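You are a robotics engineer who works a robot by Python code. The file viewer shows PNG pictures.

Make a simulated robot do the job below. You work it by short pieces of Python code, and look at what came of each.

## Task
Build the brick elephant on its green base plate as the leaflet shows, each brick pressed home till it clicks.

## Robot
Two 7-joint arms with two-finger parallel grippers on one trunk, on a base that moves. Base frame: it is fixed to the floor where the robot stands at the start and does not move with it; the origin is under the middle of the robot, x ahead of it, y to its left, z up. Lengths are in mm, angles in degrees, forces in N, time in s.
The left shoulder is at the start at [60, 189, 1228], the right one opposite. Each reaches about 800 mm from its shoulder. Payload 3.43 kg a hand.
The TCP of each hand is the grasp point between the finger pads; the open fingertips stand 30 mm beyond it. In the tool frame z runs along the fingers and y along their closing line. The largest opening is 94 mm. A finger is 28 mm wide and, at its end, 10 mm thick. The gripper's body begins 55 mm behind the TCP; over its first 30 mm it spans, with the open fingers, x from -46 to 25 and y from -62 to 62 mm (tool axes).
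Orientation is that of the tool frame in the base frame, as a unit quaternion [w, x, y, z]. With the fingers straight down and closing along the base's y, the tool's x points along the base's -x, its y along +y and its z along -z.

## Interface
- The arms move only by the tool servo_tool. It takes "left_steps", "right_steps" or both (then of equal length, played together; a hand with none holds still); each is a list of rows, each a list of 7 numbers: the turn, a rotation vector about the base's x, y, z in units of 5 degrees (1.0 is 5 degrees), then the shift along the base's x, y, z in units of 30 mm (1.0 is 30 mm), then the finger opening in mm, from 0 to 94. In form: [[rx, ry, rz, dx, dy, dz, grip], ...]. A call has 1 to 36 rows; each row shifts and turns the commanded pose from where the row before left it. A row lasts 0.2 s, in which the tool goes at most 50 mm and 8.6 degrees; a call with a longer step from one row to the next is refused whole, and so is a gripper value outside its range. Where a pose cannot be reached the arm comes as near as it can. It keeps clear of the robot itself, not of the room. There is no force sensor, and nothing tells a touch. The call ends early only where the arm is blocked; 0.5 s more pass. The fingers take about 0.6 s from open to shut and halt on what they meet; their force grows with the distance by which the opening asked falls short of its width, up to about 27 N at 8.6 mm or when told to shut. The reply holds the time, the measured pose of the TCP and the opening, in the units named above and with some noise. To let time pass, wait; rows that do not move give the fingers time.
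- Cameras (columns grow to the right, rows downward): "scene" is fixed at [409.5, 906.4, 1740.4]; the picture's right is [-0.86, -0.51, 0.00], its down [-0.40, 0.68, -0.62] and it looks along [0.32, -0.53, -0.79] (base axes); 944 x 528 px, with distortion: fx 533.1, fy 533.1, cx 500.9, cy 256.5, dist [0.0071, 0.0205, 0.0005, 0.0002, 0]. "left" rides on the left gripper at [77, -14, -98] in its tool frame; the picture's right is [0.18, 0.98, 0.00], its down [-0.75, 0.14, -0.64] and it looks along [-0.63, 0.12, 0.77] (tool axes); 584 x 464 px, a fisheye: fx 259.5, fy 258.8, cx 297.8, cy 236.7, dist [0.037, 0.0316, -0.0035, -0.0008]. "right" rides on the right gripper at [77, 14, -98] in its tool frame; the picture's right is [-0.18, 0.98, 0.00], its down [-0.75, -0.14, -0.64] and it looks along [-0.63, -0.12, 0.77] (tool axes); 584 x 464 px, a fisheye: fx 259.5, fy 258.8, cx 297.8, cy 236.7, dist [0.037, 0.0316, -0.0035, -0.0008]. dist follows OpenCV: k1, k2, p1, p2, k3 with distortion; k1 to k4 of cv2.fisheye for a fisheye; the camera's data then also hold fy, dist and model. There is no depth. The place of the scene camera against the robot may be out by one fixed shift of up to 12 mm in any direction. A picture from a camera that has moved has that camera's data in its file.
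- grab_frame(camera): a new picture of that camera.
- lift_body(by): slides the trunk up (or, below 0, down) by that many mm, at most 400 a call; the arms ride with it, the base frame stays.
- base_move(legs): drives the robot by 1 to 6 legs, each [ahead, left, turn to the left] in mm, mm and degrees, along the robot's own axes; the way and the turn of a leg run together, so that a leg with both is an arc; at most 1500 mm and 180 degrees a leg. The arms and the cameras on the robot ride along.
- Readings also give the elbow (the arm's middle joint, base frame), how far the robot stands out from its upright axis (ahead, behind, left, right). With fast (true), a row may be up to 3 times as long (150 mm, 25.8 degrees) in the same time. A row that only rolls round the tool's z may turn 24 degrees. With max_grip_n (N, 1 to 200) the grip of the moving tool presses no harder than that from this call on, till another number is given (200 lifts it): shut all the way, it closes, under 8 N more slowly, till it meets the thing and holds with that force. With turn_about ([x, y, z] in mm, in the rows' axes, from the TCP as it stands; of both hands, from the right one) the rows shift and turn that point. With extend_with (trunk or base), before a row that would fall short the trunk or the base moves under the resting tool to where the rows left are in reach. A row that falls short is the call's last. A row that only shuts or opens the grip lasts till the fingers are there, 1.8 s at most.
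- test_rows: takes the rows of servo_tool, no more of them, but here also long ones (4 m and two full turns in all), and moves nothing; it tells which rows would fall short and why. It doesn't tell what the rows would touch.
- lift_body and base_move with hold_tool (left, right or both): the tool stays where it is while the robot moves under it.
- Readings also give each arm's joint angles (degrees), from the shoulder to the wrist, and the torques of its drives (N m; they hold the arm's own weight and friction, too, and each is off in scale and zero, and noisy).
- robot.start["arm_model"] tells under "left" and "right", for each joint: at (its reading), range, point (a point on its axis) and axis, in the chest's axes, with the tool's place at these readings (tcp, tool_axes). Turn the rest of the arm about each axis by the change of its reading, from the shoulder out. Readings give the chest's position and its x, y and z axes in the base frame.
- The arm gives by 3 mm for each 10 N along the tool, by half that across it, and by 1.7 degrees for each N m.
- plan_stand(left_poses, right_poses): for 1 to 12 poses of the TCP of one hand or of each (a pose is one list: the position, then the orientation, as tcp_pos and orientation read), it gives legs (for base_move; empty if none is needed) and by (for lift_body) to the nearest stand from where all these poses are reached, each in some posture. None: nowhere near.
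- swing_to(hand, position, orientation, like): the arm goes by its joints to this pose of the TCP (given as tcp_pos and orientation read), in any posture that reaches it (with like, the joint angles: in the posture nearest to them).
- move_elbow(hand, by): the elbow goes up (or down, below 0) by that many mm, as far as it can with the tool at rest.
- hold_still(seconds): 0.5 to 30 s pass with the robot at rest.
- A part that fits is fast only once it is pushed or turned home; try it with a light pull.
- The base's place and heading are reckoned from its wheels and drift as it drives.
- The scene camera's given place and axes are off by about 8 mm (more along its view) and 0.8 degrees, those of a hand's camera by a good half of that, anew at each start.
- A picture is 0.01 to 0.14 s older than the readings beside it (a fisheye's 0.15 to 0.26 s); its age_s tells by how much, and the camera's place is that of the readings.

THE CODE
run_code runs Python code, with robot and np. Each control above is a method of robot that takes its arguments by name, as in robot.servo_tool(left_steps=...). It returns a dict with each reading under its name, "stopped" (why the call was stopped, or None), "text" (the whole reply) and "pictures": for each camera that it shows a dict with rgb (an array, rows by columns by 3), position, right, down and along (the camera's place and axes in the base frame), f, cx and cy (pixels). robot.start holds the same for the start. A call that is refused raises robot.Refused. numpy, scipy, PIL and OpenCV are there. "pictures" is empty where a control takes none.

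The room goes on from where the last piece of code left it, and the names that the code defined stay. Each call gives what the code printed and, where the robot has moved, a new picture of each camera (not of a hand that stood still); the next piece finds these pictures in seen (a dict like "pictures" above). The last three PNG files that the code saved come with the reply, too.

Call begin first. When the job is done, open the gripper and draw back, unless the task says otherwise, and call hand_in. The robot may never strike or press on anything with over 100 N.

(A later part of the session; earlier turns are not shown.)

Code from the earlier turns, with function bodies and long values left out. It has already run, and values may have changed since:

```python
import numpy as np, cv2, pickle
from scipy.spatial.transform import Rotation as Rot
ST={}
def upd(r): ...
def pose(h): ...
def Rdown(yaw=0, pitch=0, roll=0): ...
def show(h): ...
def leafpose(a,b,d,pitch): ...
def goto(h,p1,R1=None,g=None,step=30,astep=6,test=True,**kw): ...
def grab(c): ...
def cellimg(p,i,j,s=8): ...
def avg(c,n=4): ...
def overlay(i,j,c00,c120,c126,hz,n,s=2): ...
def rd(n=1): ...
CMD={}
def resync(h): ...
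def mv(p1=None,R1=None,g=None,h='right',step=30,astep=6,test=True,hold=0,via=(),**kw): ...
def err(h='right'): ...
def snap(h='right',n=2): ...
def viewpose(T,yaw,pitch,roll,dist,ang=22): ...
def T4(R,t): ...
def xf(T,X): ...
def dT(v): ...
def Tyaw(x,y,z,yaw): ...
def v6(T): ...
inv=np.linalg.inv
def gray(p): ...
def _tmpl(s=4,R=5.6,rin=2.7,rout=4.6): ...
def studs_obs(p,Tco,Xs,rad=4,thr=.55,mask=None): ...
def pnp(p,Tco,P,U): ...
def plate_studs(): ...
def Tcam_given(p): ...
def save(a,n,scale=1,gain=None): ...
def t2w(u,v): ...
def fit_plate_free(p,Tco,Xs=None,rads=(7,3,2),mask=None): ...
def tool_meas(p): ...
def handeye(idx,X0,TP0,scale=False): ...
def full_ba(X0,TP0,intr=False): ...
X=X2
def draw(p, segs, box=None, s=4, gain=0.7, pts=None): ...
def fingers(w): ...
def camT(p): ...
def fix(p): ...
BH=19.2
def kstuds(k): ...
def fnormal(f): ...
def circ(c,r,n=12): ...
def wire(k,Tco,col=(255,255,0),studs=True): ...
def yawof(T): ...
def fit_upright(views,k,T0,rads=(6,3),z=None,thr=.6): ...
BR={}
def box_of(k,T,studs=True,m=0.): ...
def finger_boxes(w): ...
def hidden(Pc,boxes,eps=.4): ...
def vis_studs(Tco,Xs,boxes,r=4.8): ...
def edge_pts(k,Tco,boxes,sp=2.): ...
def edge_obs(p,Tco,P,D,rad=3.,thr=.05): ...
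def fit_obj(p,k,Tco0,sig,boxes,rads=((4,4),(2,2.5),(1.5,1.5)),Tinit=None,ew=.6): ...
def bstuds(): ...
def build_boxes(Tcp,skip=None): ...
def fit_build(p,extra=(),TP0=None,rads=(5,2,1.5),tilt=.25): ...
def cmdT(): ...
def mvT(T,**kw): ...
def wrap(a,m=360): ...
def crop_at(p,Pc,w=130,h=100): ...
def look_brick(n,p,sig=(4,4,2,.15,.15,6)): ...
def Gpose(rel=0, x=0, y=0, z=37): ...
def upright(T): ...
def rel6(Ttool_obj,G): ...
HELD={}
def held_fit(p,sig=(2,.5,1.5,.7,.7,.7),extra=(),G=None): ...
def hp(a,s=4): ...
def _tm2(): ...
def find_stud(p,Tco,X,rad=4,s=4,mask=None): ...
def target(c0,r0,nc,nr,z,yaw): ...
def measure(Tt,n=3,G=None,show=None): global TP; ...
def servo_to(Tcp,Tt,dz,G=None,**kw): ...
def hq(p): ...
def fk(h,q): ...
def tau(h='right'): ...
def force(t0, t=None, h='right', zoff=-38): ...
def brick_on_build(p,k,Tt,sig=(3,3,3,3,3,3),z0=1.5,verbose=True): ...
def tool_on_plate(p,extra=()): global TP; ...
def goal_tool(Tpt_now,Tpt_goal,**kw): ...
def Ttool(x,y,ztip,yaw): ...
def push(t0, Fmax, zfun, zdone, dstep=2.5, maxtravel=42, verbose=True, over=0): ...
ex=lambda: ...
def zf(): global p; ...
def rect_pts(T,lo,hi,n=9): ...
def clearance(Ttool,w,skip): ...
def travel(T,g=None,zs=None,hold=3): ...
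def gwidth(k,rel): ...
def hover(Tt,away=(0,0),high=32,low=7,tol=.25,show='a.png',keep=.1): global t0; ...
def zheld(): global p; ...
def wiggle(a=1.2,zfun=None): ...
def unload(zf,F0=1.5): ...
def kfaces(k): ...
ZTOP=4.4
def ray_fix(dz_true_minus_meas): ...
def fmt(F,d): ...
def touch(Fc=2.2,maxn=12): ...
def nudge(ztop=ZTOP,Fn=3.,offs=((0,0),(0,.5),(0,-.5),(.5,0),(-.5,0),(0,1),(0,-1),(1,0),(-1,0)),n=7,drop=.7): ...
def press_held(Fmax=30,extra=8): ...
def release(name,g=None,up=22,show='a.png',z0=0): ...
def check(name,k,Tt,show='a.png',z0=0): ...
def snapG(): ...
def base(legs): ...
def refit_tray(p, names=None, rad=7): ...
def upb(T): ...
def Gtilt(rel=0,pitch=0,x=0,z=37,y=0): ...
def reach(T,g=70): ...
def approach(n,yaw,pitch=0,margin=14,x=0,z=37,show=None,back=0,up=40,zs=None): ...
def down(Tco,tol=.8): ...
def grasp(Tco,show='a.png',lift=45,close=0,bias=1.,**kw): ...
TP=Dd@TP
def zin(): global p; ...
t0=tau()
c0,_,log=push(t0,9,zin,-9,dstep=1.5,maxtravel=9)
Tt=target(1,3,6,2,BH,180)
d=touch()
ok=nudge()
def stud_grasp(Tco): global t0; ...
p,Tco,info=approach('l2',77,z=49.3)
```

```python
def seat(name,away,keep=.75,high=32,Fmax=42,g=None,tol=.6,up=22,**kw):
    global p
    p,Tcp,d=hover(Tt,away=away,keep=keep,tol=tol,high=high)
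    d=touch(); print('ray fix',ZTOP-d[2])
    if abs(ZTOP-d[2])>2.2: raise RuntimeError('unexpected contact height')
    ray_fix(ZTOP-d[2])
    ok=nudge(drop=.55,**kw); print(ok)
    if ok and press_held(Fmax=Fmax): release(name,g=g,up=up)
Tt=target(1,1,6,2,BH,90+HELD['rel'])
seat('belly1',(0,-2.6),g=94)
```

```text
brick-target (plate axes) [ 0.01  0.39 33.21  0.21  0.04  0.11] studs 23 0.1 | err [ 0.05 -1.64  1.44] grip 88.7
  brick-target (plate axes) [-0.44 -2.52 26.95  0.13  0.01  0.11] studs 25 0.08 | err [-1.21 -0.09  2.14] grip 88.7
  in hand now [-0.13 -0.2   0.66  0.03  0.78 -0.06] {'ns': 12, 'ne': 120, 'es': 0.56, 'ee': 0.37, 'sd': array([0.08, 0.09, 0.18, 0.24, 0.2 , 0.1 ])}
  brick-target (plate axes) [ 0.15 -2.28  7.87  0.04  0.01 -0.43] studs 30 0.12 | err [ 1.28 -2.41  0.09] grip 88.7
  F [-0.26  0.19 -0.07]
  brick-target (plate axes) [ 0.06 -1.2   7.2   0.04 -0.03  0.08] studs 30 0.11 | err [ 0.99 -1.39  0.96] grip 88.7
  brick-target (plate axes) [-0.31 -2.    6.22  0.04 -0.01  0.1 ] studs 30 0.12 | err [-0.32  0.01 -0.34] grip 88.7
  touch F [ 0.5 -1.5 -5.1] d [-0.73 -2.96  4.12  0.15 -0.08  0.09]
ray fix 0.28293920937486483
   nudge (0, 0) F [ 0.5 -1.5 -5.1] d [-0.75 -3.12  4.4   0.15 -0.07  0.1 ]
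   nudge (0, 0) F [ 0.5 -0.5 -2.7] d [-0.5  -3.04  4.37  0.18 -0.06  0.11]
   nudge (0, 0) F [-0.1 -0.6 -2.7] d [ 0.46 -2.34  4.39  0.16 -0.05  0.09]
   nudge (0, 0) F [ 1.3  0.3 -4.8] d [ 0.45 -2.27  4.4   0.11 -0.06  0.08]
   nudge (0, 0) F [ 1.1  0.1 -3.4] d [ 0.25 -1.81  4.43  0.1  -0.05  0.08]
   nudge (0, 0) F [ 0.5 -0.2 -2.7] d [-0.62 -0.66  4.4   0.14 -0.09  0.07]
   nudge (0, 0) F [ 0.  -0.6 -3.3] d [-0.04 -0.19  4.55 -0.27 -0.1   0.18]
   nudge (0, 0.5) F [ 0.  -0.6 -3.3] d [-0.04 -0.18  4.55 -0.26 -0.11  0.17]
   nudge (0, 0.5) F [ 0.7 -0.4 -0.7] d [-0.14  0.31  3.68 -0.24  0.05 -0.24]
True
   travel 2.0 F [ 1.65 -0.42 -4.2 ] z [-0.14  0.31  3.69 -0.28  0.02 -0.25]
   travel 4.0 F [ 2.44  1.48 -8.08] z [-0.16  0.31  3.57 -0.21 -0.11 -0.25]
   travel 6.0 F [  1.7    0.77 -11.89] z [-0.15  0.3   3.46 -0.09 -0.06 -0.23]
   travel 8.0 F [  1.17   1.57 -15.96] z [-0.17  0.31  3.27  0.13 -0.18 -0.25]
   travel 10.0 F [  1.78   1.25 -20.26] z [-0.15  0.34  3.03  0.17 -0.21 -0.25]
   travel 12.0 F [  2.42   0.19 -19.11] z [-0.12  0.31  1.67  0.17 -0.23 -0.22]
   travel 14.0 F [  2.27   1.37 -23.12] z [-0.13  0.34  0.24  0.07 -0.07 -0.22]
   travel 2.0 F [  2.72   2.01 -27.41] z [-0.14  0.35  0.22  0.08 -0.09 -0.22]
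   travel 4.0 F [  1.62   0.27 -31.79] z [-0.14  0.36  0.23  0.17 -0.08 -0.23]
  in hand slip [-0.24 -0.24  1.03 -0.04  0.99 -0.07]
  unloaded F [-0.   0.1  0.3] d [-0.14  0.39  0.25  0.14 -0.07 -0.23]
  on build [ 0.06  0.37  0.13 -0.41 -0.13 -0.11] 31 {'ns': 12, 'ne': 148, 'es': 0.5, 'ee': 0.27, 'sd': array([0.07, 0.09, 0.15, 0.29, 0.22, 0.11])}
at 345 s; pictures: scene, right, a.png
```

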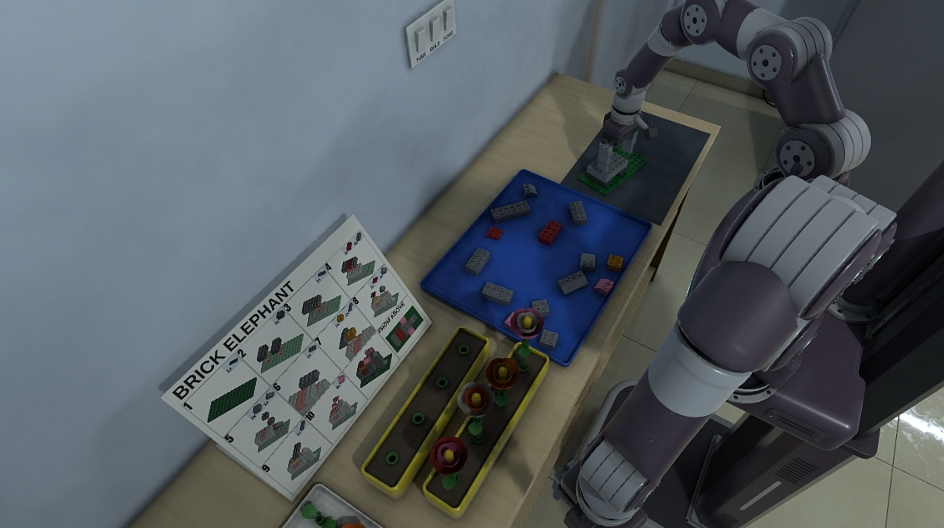

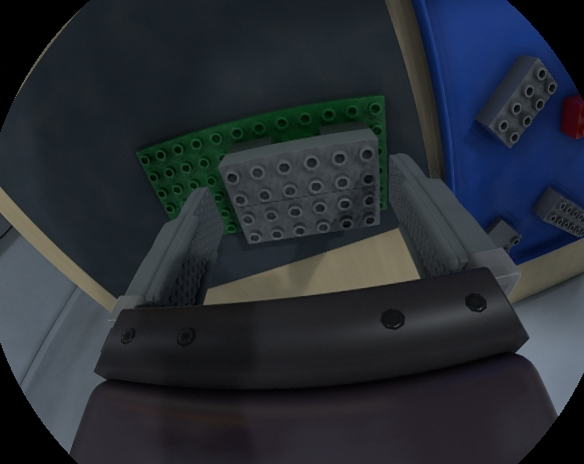

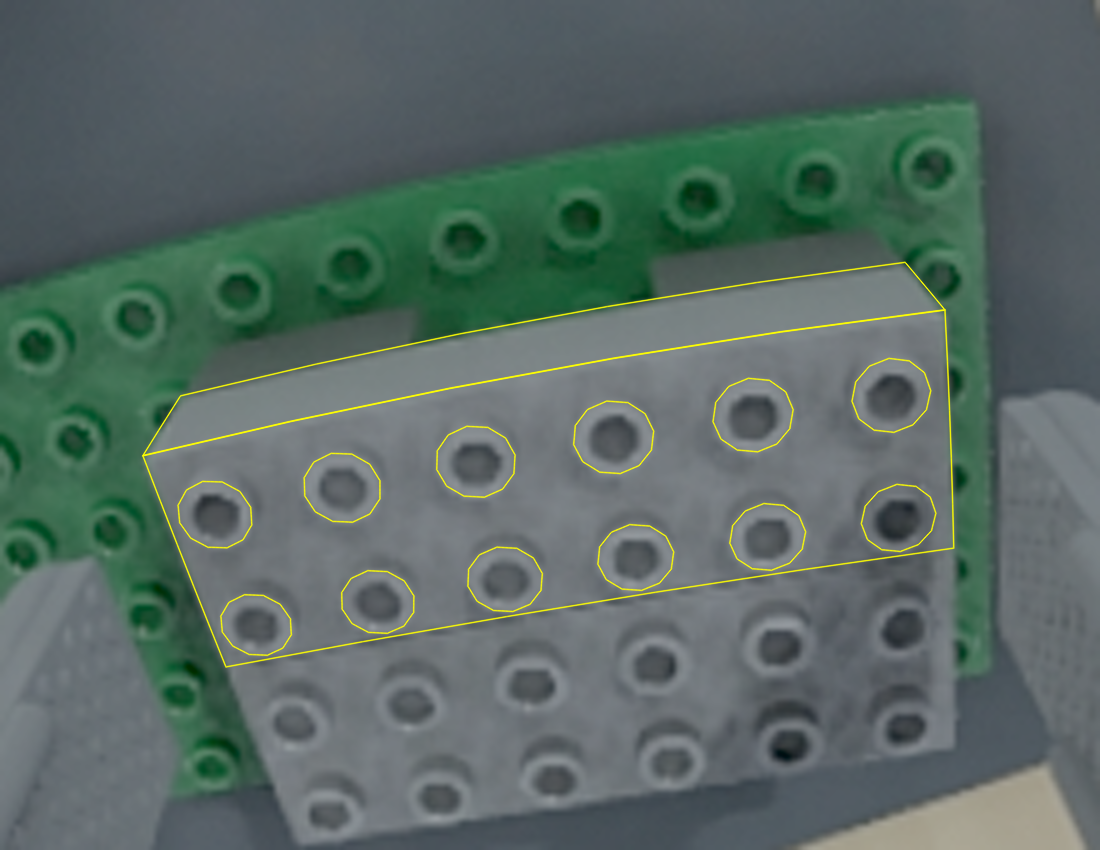

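```python
mv(CMD['right'][0]+[0,0,50]); mv([740,200,925],Rdown(1.5),g=90)
for pitch in (0,3,5,7,9):
    Tg=upb(BR['g1'][1])@inv(Gtilt(90,pitch,z=37)); ok=[reach(Tyaw(0,0,z,0)@Tg)[0] for z in (0,50,90)]; print(pitch,ok)
    if all(ok): break
p,Tco,info=approach('g1',1.5,pitch=pitch+1,z=36,zs=890); grasp(Tco)
```

```text
0 [False, False, False]
3 [True, True, True]
g1 rel 90 tool [822.77 284.72 801.7 ] 1.7787758021303985 clear ([(34.6, 'rp'), (36.9, 'g3')], array([809.38, 235.37]), array([840.34, 334.19]))
  hover [ 3.85  1.78 43.76 -0.11 -0.31  0.52] {'ns': 8, 'ne': 112, 'es': 0.12, 'ee': 0.16, 'sd': array([0.06, 0.12, 0.21, 0.24, 0.14, 0.13])}
  down [ 0.23 -1.66 -0.57 -0.14 -0.57 -0.01] 8 111 0.17
  down [ 0.2   0.07 -0.45 -0.02 -0.56  0.03] 8 112 0.17
  held 62.6 [-0.47 -0.15 -0.18 -0.2   0.3  -0.03] {'ns': 8, 'ne': 80, 'es': 0.34, 'ee': 0.25, 'sd': array([0.09, 0.11, 0.15, 0.22, 0.22, 0.15])}
at 357 s; pictures: scene, right, a.png
```

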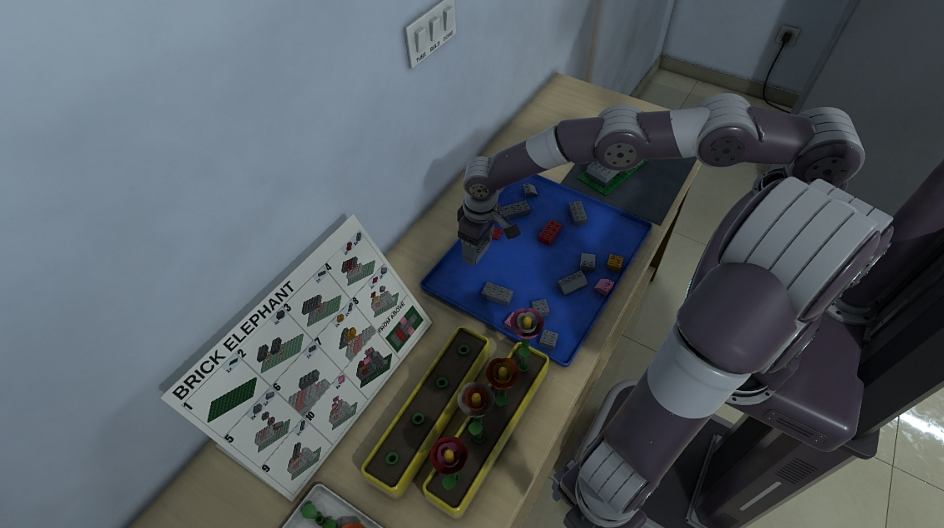

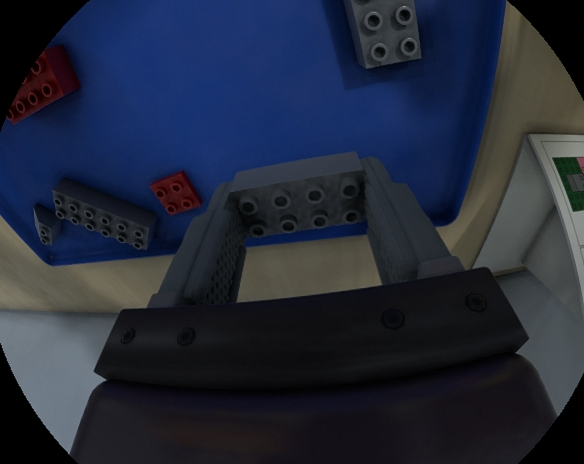

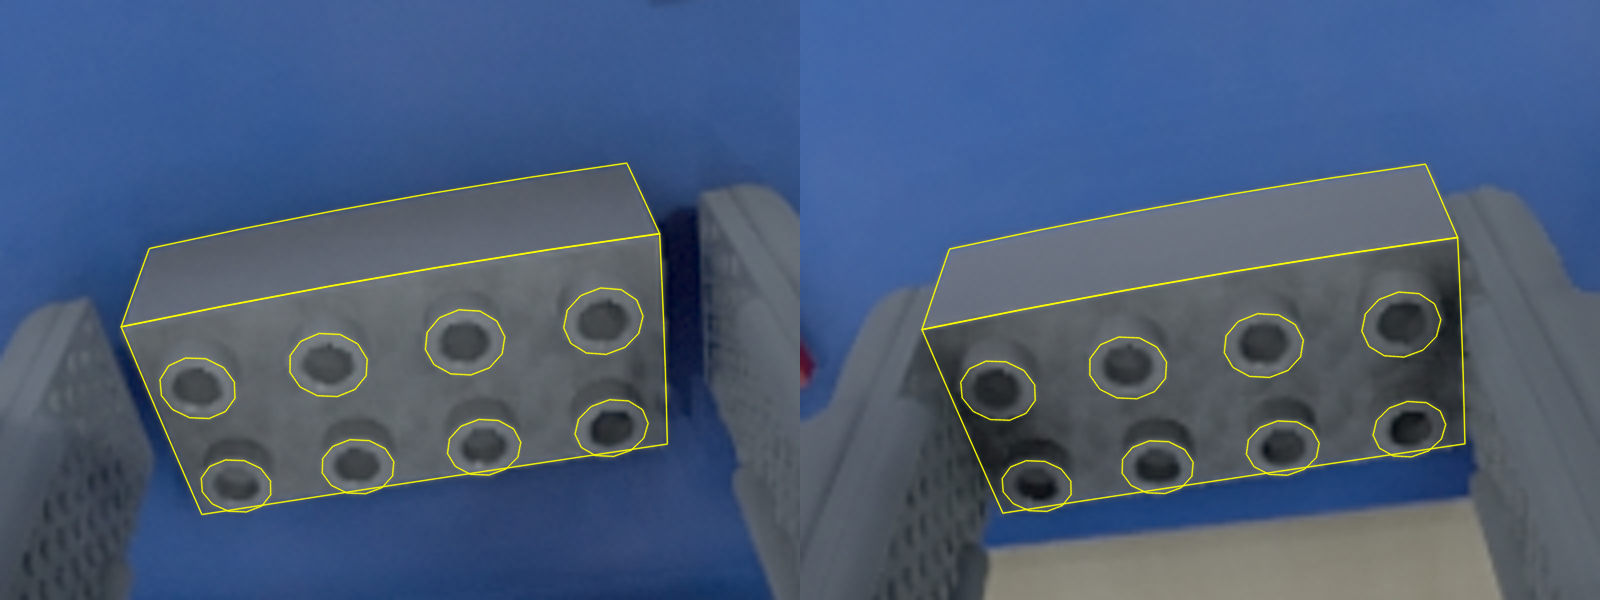

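```python
snapG(); ray_fix(.4)
mv([760,200,900],CMD['right'][1])
Tt=target(1,1,2,4,2*BH,180+HELD['rel'])
seat('back1',(0,1.7),keep=1,high=25,Fmax=36)
```

```text
brick-target (plate axes) [ 0.29  3.38 26.72 -0.17  0.3   0.44] studs 21 0.14 | err [1.39 0.24 1.19] grip 62.4
  brick-target (plate axes) [ 0.34  1.49 20.03 -0.37  0.36 -0.16] studs 21 0.15 | err [ 1.81 -1.25  0.7 ] grip 62.4
  in hand now [-0.19  0.19  0.56 -0.06  0.18  0.01] {'ns': 8, 'ne': 78, 'es': 0.26, 'ee': 0.29, 'sd': array([0.08, 0.11, 0.15, 0.2 , 0.2 , 0.14])}
  brick-target (plate axes) [ 0.2   2.11  7.92 -0.04  0.02 -0.14] studs 20 0.15 | err [ 0.71 -1.99  0.52] grip 62.4
  F [ 0.33 -0.1  -0.38]
  brick-target (plate axes) [ 0.13  1.67  7.52  0.59 -0.07  0.35] studs 20 0.14 | err [ 0.27 -1.38  1.25] grip 62.4
  brick-target (plate axes) [ 0.16  1.78  6.64 -0.2  -0.02 -0.16] studs 20 0.15 | err [ 0.48 -1.08  0.17] grip 62.4
  touch F [ 0.2 -1.3 -5.7] d [-0.21  0.23  4.17 -0.22  0.04  0.02]
ray fix 0.23315407114975706
   nudge (0, 0) F [ 0.2 -1.3 -5.7] d [-0.05  0.21  4.4  -0.21  0.04  0.03]
   nudge (0, 0) F [-0.2 -1.1 -2.3] d [-0.05  0.21  4.28 -0.16  0.06  0.01]
   nudge (0, 0) F [-0.2 -1.3 -2.4] d [-0.05  0.21  4.29 -0.18  0.05  0.01]
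   nudge (0, 0) F [-0.8  0.2 -4.4] d [-0.06  0.19  4.25 -0.14 -0.02  0.01]
   nudge (0, 0.5) F [-0.8  0.2 -4.4] d [-0.06  0.19  4.25 -0.13 -0.01  0.01]
   nudge (0, 0.5) F [-0.5  0.9 -2.8] d [-0.05  0.18  4.26 -0.13 -0.04  0.01]
   nudge (0, 0.5) F [-0.3 -0.5 -2.6] d [-0.05  0.17  4.26 -0.14 -0.06  0.02]
   nudge (0, 0.5) F [-0.4 -0.6 -2.9] d [-0.06  0.19  4.21 -0.16 -0.01  0.01]
   nudge (0, 0.5) F [-0.3 -0.3 -2.9] d [-0.06  0.19  4.21 -0.18 -0.    0.02]
   nudge (0, 0.5) F [ 1.   0.4 -3.2] d [-0.06  0.19  4.21 -0.23 -0.05  0.01]
   nudge (0, 0.5) F [ 1.5 -0.6 -3.3] d [-0.06  0.22  4.19 -0.27 -0.03  0.01]
   nudge (0, -0.5) F [ 1.4 -0.6 -3.2] d [-0.06  0.22  4.17 -0.29 -0.03  0.02]
   nudge (0, -0.5) F [ 0.1 -0.7 -3.6] d [-0.06  0.22  4.2  -0.27 -0.01  0.02]
   nudge (0, -0.5) F [ 0.3 -0.7 -0.9] d [-0.06  0.21  4.2  -0.26 -0.01  0.01]
   nudge (0, -0.5) F [ 0.   0.4 -0.2] d [-0.06  0.19  4.17 -0.26 -0.06  0.01]
   nudge (0, -0.5) F [-1.  -0.  -2.5] d [-0.06  0.18  4.2  -0.22 -0.06  0.01]
   nudge (0, -0.5) F [-0.8  0.6 -5.4] d [-0.06  0.18  4.19 -0.16 -0.04 -0.  ]
   nudge (0, -0.5) F [-0.9 -0.1 -3. ] d [-0.06  0.17  4.2  -0.09 -0.06 -0.01]
   nudge (0.5, 0) F [-1.2  0.6 -2.8] d [-0.06  0.17  4.17 -0.1  -0.06 -0.01]
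   nudge (0.5, 0) F [-1.4  0.1 -2.7] d [-0.07  0.17  4.17 -0.1  -0.05 -0.01]
   nudge (0.5, 0) F [-1.3 -0.9 -2.7] d [-0.06  0.18  4.2  -0.09 -0.04 -0.01]
   nudge (0.5, 0) F [-0.4 -0.7 -5.4] d [-0.06  0.18  4.17 -0.16 -0.02 -0.01]
   nudge (0.5, 0) F [-0.9 -0.9 -3.3] d [-0.05  0.19  4.21 -0.16  0.04 -0.03]
   nudge (0.5, 0) F [-0.9 -1.1 -3.1] d [-0.06  0.2   4.15 -0.17  0.02 -0.02]
   nudge (0.5, 0) F [-0.3 -1.  -3.1] d [-0.06  0.2   4.16 -0.18  0.03 -0.02]
   nudge (-0.5, 0) F [-0.3 -1.2 -2.9] d [-0.05  0.2   4.16 -0.18  0.02 -0.01]
   nudge (-0.5, 0) F [ 0.1 -0.9 -3. ] d [-0.05  0.2   4.16 -0.2   0.02 -0.01]
   nudge (-0.5, 0) F [ 0.1 -0.6 -2.8] d [-0.05  0.19  4.15 -0.19  0.01 -0.  ]
   nudge (-0.5, 0) F [-0.6  0.6 -3.4] d [-0.05  0.2   4.15 -0.18  0.   -0.01]
   nudge (-0.5, 0) F [ 0.2  1.2 -3. ] d [-0.06  0.18  4.15 -0.13 -0.06  0.  ]
   nudge (-0.5, 0) F [ 0.5  1.4 -3.1] d [-0.06  0.19  4.16 -0.13 -0.07  0.  ]
   nudge (-0.5, 0) F [ 0.3  0.9 -0.4] d [-0.06  0.19  4.15 -0.14 -0.09  0.01]
   nudge (0, 1) F [-0.4  1.  -2.7] d [-0.06  0.2   4.12 -0.19 -0.06  0.02]
   nudge (0, 1) F [-0.3 -0.6 -4.6] d [-0.05  0.19  4.15 -0.17 -0.06  0.01]
   nudge (0, 1) F [ 1.   0.2 -2.8] d [-0.06  0.19  4.1  -0.18 -0.01  0.04]
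   nudge (0, 1) F [ 1.7 -0.7 -4.9] d [-0.06  0.24  4.12 -0.31  0.01  0.02]
   nudge (0, 1) F [ 1.6 -0.7 -3.4] d [-0.06  0.23  4.11 -0.33 -0.    0.02]
   nudge (0, 1) F [ 0.8 -0.  -0.6] d [-0.06  0.22  4.11 -0.3  -0.01  0.02]
   nudge (0, 1) F [ 1.2  0.3 -2.1] d [-0.06  0.22  4.13 -0.29 -0.02  0.02]
   nudge (0, -1) F [ 1.9  0.5 -4.3] d [-0.06  0.23  4.1  -0.27 -0.05  0.01]
   nudge (0, -1) F [ 0.7 -0.6 -4.5] d [-0.06  0.22  4.11 -0.24 -0.06  0.01]
   nudge (0, -1) F [-0.2  0.4 -2.6] d [-0.06  0.21  4.09 -0.17 -0.04  0.01]
   nudge (0, -1) F [-1.   0.4 -3.1] d [-0.06  0.21  4.09 -0.15 -0.06  0.  ]
   nudge (0, -1) F [-1.2  0.1 -2.6] d [-0.06  0.2   4.1  -0.17 -0.07  0.01]
   nudge (0, -1) F [-1.3  0.  -2.8] d [-0.05  0.19  4.1  -0.18 -0.06  0.01]
   nudge (0, -1) F [-0.7  0.9 -3.5] d [-0.06  0.19  4.11 -0.17 -0.05  0.01]
   nudge (1, 0) F [-0.6  1.1 -3.3] d [-0.06  0.19  4.1  -0.12 -0.06 -0.  ]
   nudge (1, 0) F [-1.1 -0.1 -3.6] d [-0.06  0.19  4.1  -0.12 -0.06 -0.  ]
   nudge (1, 0) F [-0.  -0.3 -0.7] d [-0.06  0.2   4.1  -0.18 -0.05 -0.  ]
   nudge (1, 0) F [ 0.  -1.1 -3.1] d [-0.06  0.2   4.11 -0.16 -0.01 -0.01]
   nudge (1, 0) F [-0.2 -1.1 -2.9] d [-0.06  0.2   4.1  -0.19  0.   -0.  ]
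   nudge (1, 0) F [-0.2 -1.3 -2.9] d [-0.06  0.21  4.1  -0.19  0.01 -0.01]
   nudge (1, 0) F [-0.1 -0.9 -3. ] d [-0.06  0.22  4.1  -0.18  0.02 -0.01]
Traceback (most recent call last):
  File "code50", line 5, in <module>
    seat('back1',(0,1.7),keep=1,high=25,Fmax=36)
    ~~~~^^^^^^^^^^^^^^^^^^^^^^^^^^^^^^^^^^^^^^^^
  File "code48", line 8, in seat
    ok=nudge(drop=.55,**kw); print(ok)
ValueError: matmul: Input operand 1 has a mismatch in its core dimension 0, with gufunc signature (n?,k),(k,m?)->(n?,m?) (size 3 is different from 0)
at 394 s; pictures: scene, right, a.png
```

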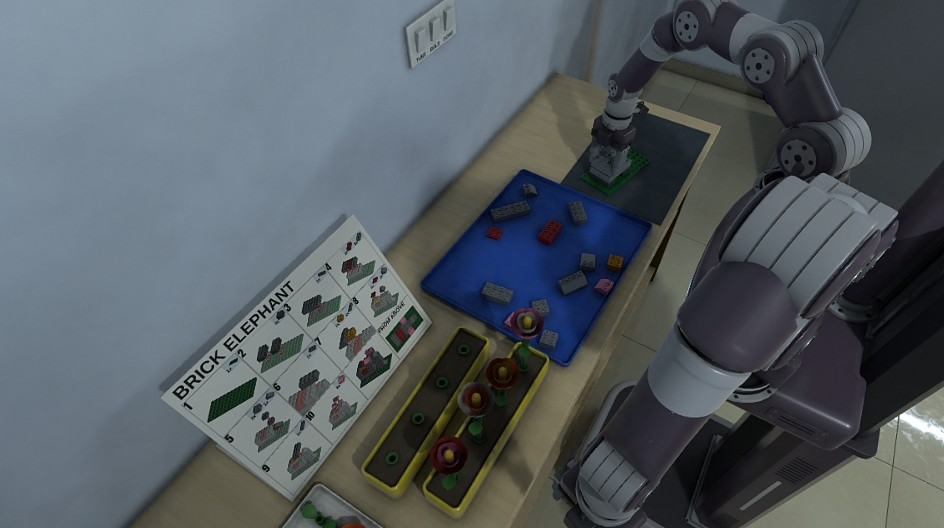

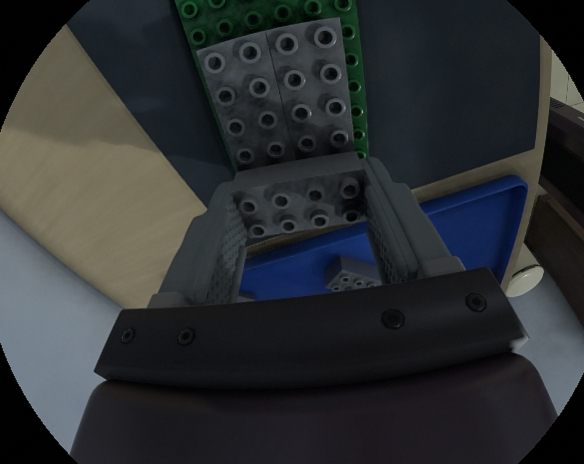

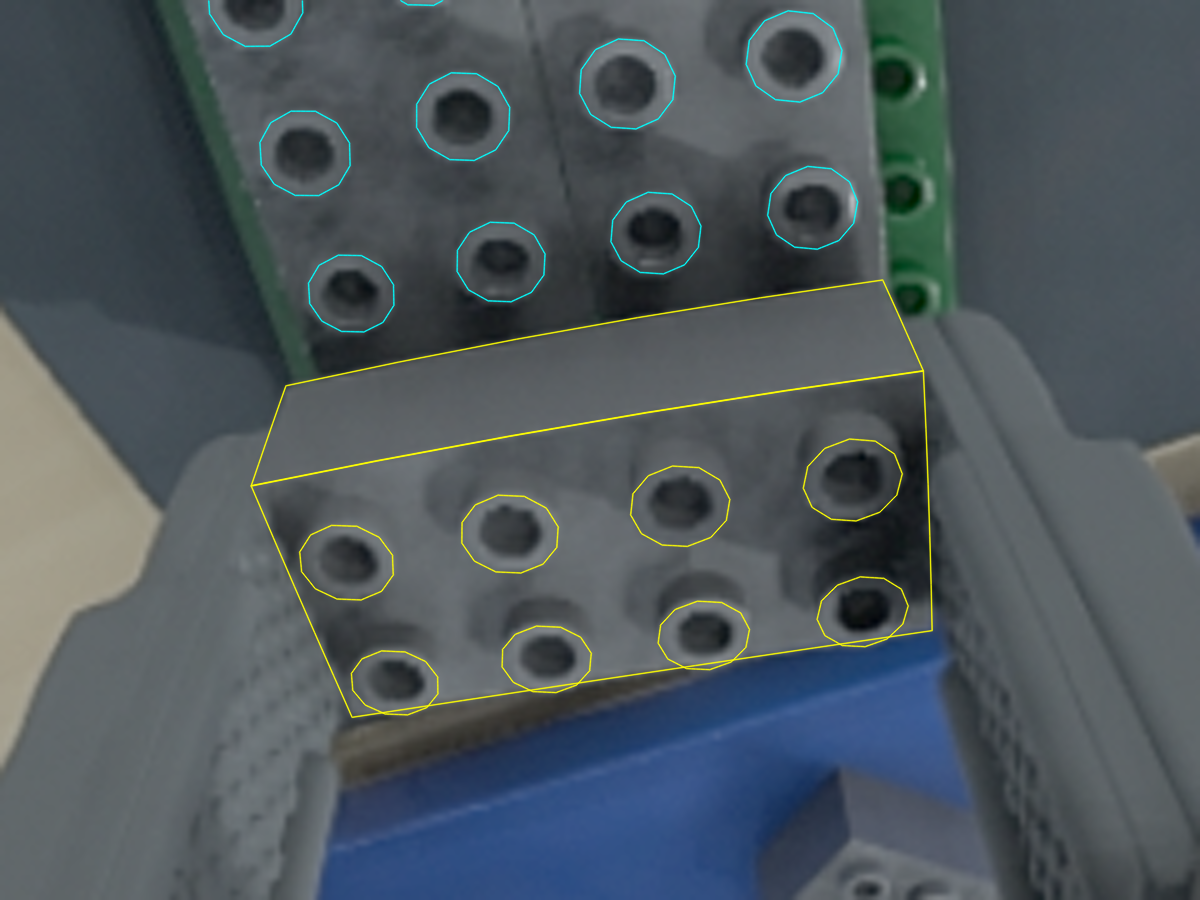

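```python
p=snap(n=2); TPold=TP.copy()
TP=camT(p)@inv(X)@HELD['G']@inv(Tyaw(0,0,4,0)@Tt)
p,Tcp,d=measure(Tt,show='a.png'); print(TPold[:3,3],yawof(TPold),TP[:3,3],yawof(TP),force(t0))
```

```text
brick-target (plate axes) [-0.06  0.21  4.08 -0.17  0.01 -0.01] studs 20 0.16 | err [ 1.37 -0.85  2.02] grip 62.4
[ 684.88 -184.25  768.27] -103.50707638543291 [ 679.35 -189.13  767.96] -103.55538932775508 [-0.72 -0.88 -3.06]
at 394 s; pictures: a.png
```

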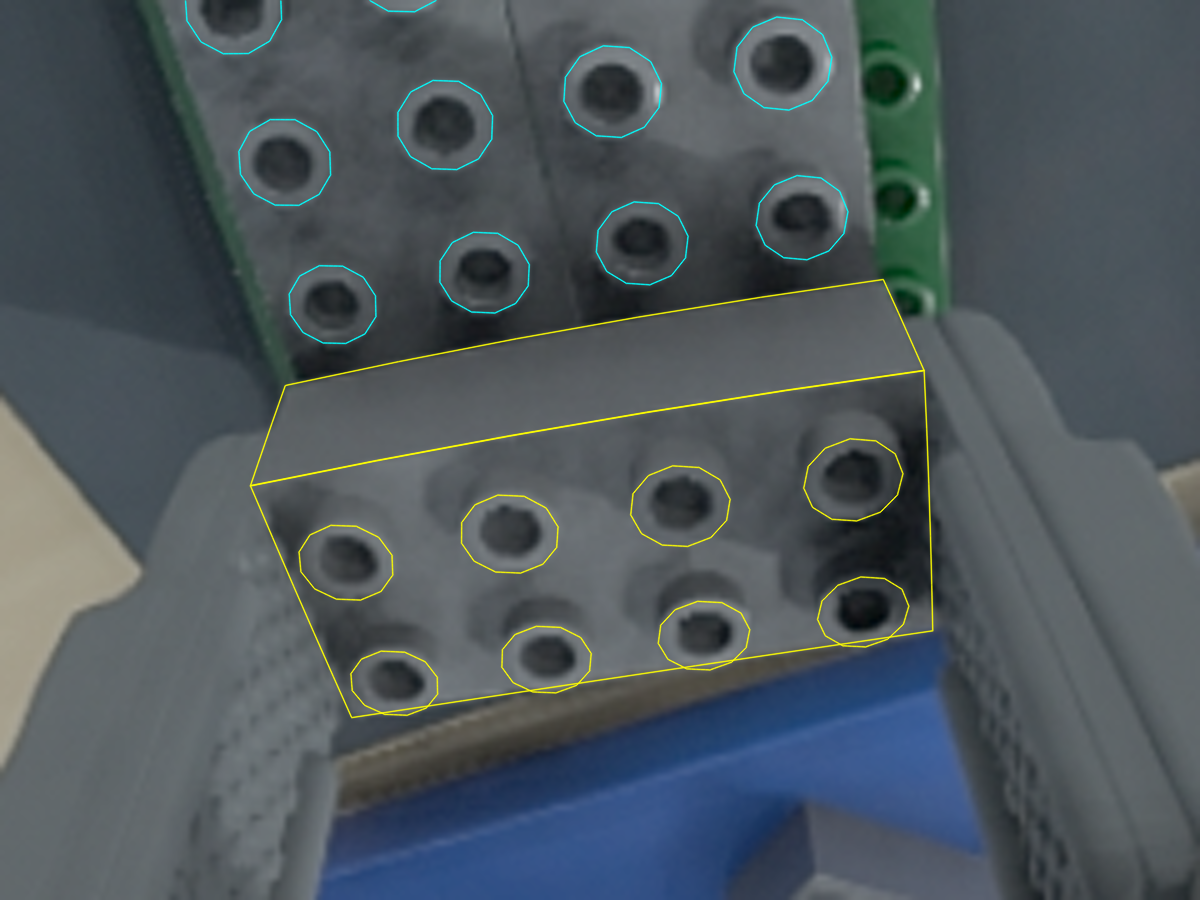

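```python
lib17=r'''
def zheld():
    global p,TP
    p=snap(n=1); Tcb=inv(X)@HELD['G']; Tcp,info=fit_build(p,box_of(HELD['k'],Tcb,m=1.)); Tpb=inv(Tcp)@Tcb
    if info['n']>=8: TP=camT(p)@Tcp
    return np.r_[Tpb[:3,3]-Tt[:3,3],v6(Tpb@inv(Tt))[3:]]
def nudge(ztop=ZTOP,Fn=2.5,offs=((0,0.15),(0,.6),(0,-.4),(.5,0),(-.5,0)),n=8,drop=.55):
    P0=TP[:2,3].copy(); hist=[]
    for o in offs:
        for i in range(n):
            d=zheld(); F=force(t0); e=d[:2]-o; hist.append(d[:2])
            print('   nudge',o,fmt(F,d),np.round(TP[:2,3]-P0,1))
            if d[2]<ztop-drop: return 'drop'
            if len(hist)>=4 and np.ptp(np.array(hist[-4:]),axis=0).max()<.08 and np.abs(d[:2]).max()<.6: return 'locked'
            if np.linalg.norm(TP[:2,3]-P0)>5: print('plate slides'); return False
            if np.abs(e).max()<.2: break
            dzc=np.clip((-F[2]-Fn)*.3,-.8,.8) if d[2]<ztop+.4 else -.8
            rot=Rot.from_rotvec(np.radians(TP[:3,:3]@[0,0,-np.clip(d[5]*.6,-.3,.3)*(abs(d[5])>.2)])).as_matrix()
            mv(CMD['right'][0]-TP[:3,:2]@np.clip(e*.9,-.6,.6)+[0,0,dzc],rot@CMD['right'][1],hold=1,test=False)
    return False
def press_held(Fmax=30,extra=8):
    z0=zheld()[2]
    c0,done,log=push(t0,Fmax,zheld,min(z0-2.6,1.2),dstep=2)
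    if done:
        _,_,l2=push(t0,min(Fmax+2,-log[-1][0]+extra),zheld,-9,dstep=2); print('  travel in',round(z0-l2[-1][1][2],2))
    print('  in hand slip',hq(p),'plate',TP[:3,3],round(yawof(TP),1)); return done
def seat(name,away,keep=.75,high=32,Fmax=42,g=None,tol=.6,up=22,**kw):
    global p
    p,Tcp,d=hover(Tt,away=away,keep=keep,tol=tol,high=high)
    d=touch(); print('ray fix',ZTOP-d[2])
    if abs(ZTOP-d[2])>2.4: raise RuntimeError('unexpected contact height')
    if np.abs(d[:2]).max()>.7: ray_fix(ZTOP-d[2]); ok=nudge(**kw)
    else: ok=nudge(ztop=d[2],**kw)
    print(ok)
    if ok and press_held(Fmax=Fmax): release(name,g=g,up=up)
'''
open('lib17.py','w').write(lib17); exec(lib17)
for i in range(7):
    mv(CMD['right'][0]+[2,.6,0],hold=1,test=False); d=zheld()
    if np.abs(d[:2]).max()>.6: break
print(fmt(force(t0),d),TP[:3,3],yawof(TP))
mv(CMD['right'][0]+[-1,-.3,0],hold=1,test=False)
if press_held(Fmax=36): release('back1')
```

```text
F [ 2.5  1.3 -5.5] d [-0.06  0.23  4.04 -0.29 -0.1   0.03] [ 691.87 -184.58  768.63] -103.6122252054397
   travel 2.0 F [ 0.2  -1.22 -6.64] z [-0.06  0.23  4.05 -0.21 -0.01  0.03]
   travel 4.0 F [ -0.18   0.16 -10.25] z [-0.06  0.22  3.97 -0.12  0.02  0.02]
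   travel 6.0 F [  2.36   0.38 -14.87] z [-0.05  0.22  3.82 -0.11  0.01  0.03]
   travel 8.0 F [  1.39  -0.02 -19.65] z [-0.06  0.22  3.69  0.12 -0.05  0.02]
   travel 10.0 F [  1.73  -0.15 -18.85] z [-0.06  0.21  2.91  0.11 -0.11  0.02]
   travel 12.0 F [ -0.85   0.4  -21.74] z [-0.06  0.2   1.05  0.08 -0.07  0.01]
   travel 2.0 F [  0.46  -1.75 -26.87] z [-0.06  0.18  1.04  0.06  0.01  0.03]
   travel 4.0 F [ -0.11  -0.4  -30.56] z [-0.06  0.19  0.85 -0.07  0.11  0.  ]
  travel in 3.19
  in hand slip [-0.39  0.15  0.83 -0.02  0.13  0.09] plate [ 692.09 -184.    768.45] -103.6
  unloaded F [-0.3 -0.2  1.2] d [-0.07  0.18  0.86 -0.16  0.1   0.03]
  on build [-0.21  0.19  0.12  0.54  0.13 -0.4 ] 18 {'ns': 8, 'ne': 83, 'es': 0.19, 'ee': 0.26, 'sd': array([0.11, 0.17, 0.18, 0.35, 0.31, 0.2 ])}
at 406 s; pictures: scene, right, a.png
```

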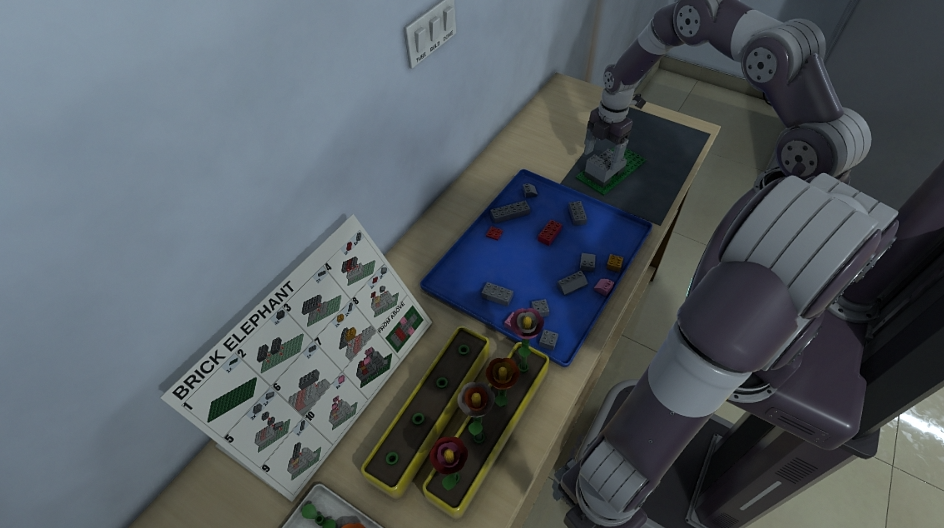

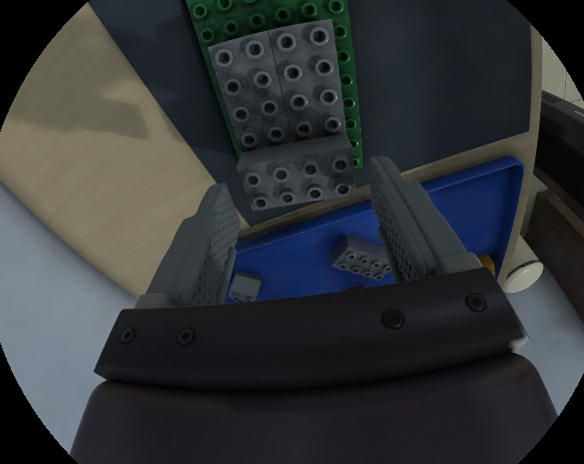

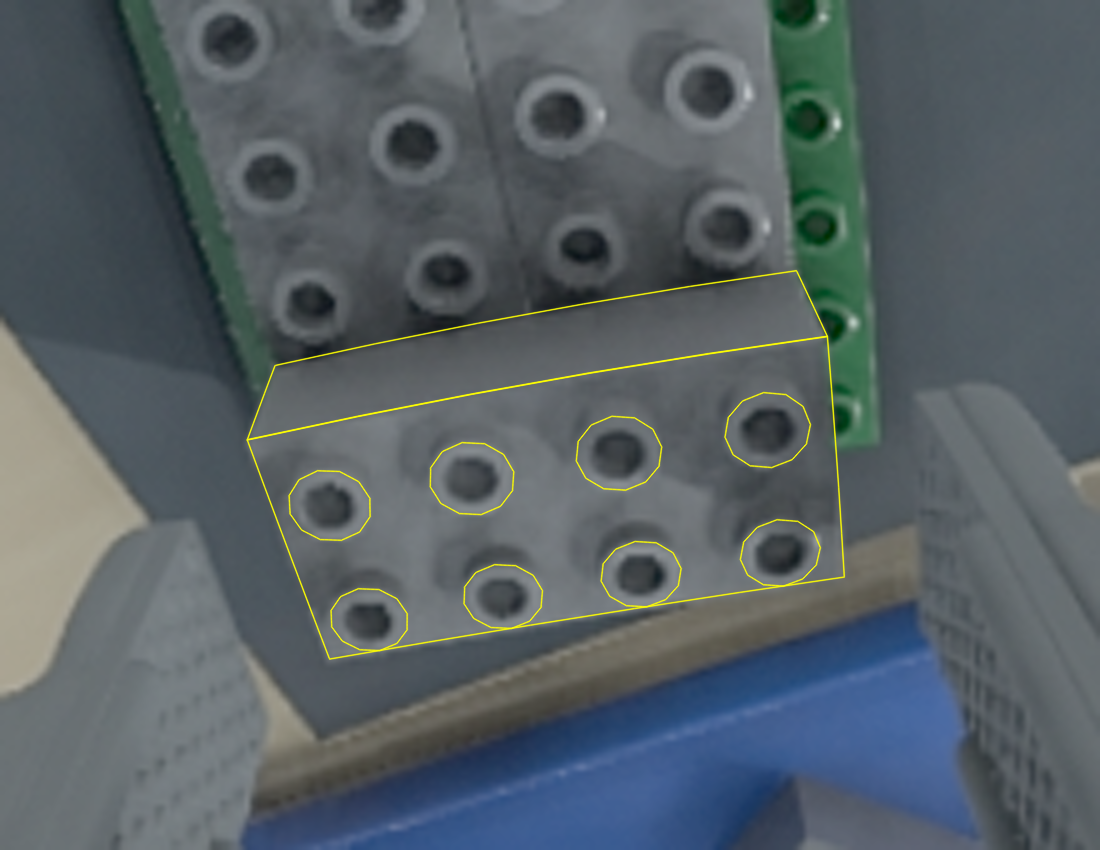

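```python
p,Tco,info=approach('red',-1.5,z=36); grasp(Tco,show='b.png'); snapG(); ray_fix(.3)
Tt=target(3,1,2,4,2*BH,180+HELD['rel'])
seat('red',(2.6,0),Fmax=36)
```

```text
red rel 90 tool [722.9  117.82 801.16] -1.2176468012597939 clear ([(23.8, 'g2'), (62.1, 'l1')], array([707.86,  68.53]), array([737.94, 167.1 ]))
  hover [ 0.98  0.54 41.14  0.22  0.02  0.8 ] {'ns': 8, 'ne': 112, 'es': 0.14, 'ee': 0.15, 'sd': array([0.07, 0.1 , 0.23, 0.13, 0.16, 0.13])}
  down [-0.21 -1.36  0.35 -0.11 -0.04  0.05] 8 112 0.23
  down [-0.77  0.5  -0.64  0.06 -0.05 -0.3 ] 8 112 0.24
  held 62.4 [-1.8  -0.28  0.89  0.34  0.09 -0.04] {'ns': 8, 'ne': 71, 'es': 0.22, 'ee': 0.36, 'sd': array([0.11, 0.12, 0.19, 0.2 , 0.27, 0.16])}
  brick-target (plate axes) [ 2.7  -0.53 35.47 -0.12 -0.15  0.58] studs 29 0.13 | err [0.24 0.18 4.56] grip 62.4
  brick-target (plate axes) [ 3.48  0.06 26.35 -0.17 -0.23  0.09] studs 33 0.13 | err [ 0.02 -0.11  1.63] grip 62.4
  in hand now [ 0.03  0.13  0.24  0.23  0.47 -0.11] {'ns': 8, 'ne': 70, 'es': 0.22, 'ee': 0.34, 'sd': array([0.11, 0.12, 0.17, 0.23, 0.26, 0.15])}
  brick-target (plate axes) [ 2.92  0.59  8.21 -0.02  0.13  0.07] studs 36 0.19 | err [ 0.52 -1.86  2.39] grip 62.4
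  F [-0.17 -0.   -0.02]
  brick-target (plate axes) [ 1.22 -0.61  7.12  0.03  0.14  0.08] studs 36 0.19 | err [1.34 0.17 2.49] grip 62.4
  brick-target (plate axes) [ 1.23 -0.61  7.14  0.03  0.13  0.08] studs 36 0.19 | err [0.89 0.95 2.61] grip 62.4
  brick-target (plate axes) [ 1.85  1.03  6.13  0.31 -0.24 -0.38] studs 36 0.2 | err [0.84 1.22 1.54] grip 62.4
  brick-target (plate axes) [ 2.15 -0.78  7.22 -0.1   0.1   0.07] studs 36 0.2 | err [0.5  0.67 1.87] grip 62.4
  brick-target (plate axes) [ 1.27 -0.67  7.23 -0.1   0.09  0.1 ] studs 36 0.19 | err [0.54 1.29 1.89] grip 62.4
  touch F [-0.2 -1.3 -2.4] d [ 1.31 -0.22  3.59 -0.19  0.08  0.11]
ray fix 0.812654848838152
   nudge (0, 0.15) F [-0.2 -1.3 -2.4] d [ 1.82 -0.3   4.4  -0.19  0.08  0.12] [ 0. -0.]
   nudge (0, 0.15) F [-0.1 -0.8 -2.5] d [ 1.88 -0.33  4.35 -0.2   0.17  0.04] [ 0.  -0.1]
   nudge (0, 0.15) F [ 1.8  0.  -5.8] d [ 1.45 -0.3   4.43 -0.14  0.12  0.13] [0.4 0.1]
   nudge (0, 0.15) F [ 0.3  0.9 -2.5] d [ 1.24  0.03  4.35 -0.24  0.13  0.15] [0.9 1.7]
   nudge (0, 0.15) F [ 0.2  0.3 -1.2] d [ 0.6   0.04  4.41 -0.19  0.1   0.16] [0.7 1.5]
   nudge (0, 0.15) F [ 1.4  0.3 -2.5] d [-0.18  0.13  3.74 -0.25  0.06 -0.08] [0.6 0.9]
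drop
   travel 2.0 F [ 1.91  2.26 -6.45] z [-0.18  0.13  3.53 -0.06 -0.08 -0.1 ]
   travel 4.0 F [  0.73   0.88 -10.23] z [-0.16  0.12  3.4   0.02 -0.21 -0.08]
   travel 6.0 F [  1.94  -0.14 -16.18] z [-0.16  0.12  3.25  0.08 -0.2  -0.09]
   travel 8.0 F [  1.5    0.02 -16.83] z [-0.17  0.12  3.16  0.13 -0.23 -0.09]
   travel 10.0 F [  2.36   0.01 -21.35] z [-0.18  0.14  2.77  0.26 -0.27 -0.1 ]
   travel 12.0 F [ -0.28   0.19 -20.52] z [-0.18  0.11  1.62  0.35 -0.33 -0.09]
   travel 14.0 F [  0.44   0.39 -24.62] z [-0.14  0.13  0.45  0.31 -0.17 -0.06]
   travel 2.0 F [  3.27   1.09 -29.02] z [-0.14  0.14  0.39  0.24 -0.13 -0.07]
   travel 4.0 F [  1.96   0.41 -30.09] z [-0.13  0.18  0.08  0.17 -0.14 -0.08]
   travel 6.0 F [  2.29  -0.37 -34.62] z [-0.09  0.23 -0.16  0.26 -0.16 -0.03]
  travel in 3.9
  in hand slip [-0.66  0.04  0.65  0.01  0.01  0.11] plate [ 690.61 -183.52  769.04] -103.6
  unloaded F [-0.3 -0.1  0.3] d [-0.07  0.25 -0.26  0.32 -0.23  0.03]
  on build [-0.44  0.08 -0.08  0.18  0.38 -0.  ] 36 {'ns': 8, 'ne': 84, 'es': 0.18, 'ee': 0.53, 'sd': array([0.12, 0.18, 0.21, 0.39, 0.33, 0.18])}
at 442 s; pictures: scene, right, b.png, a.png
```

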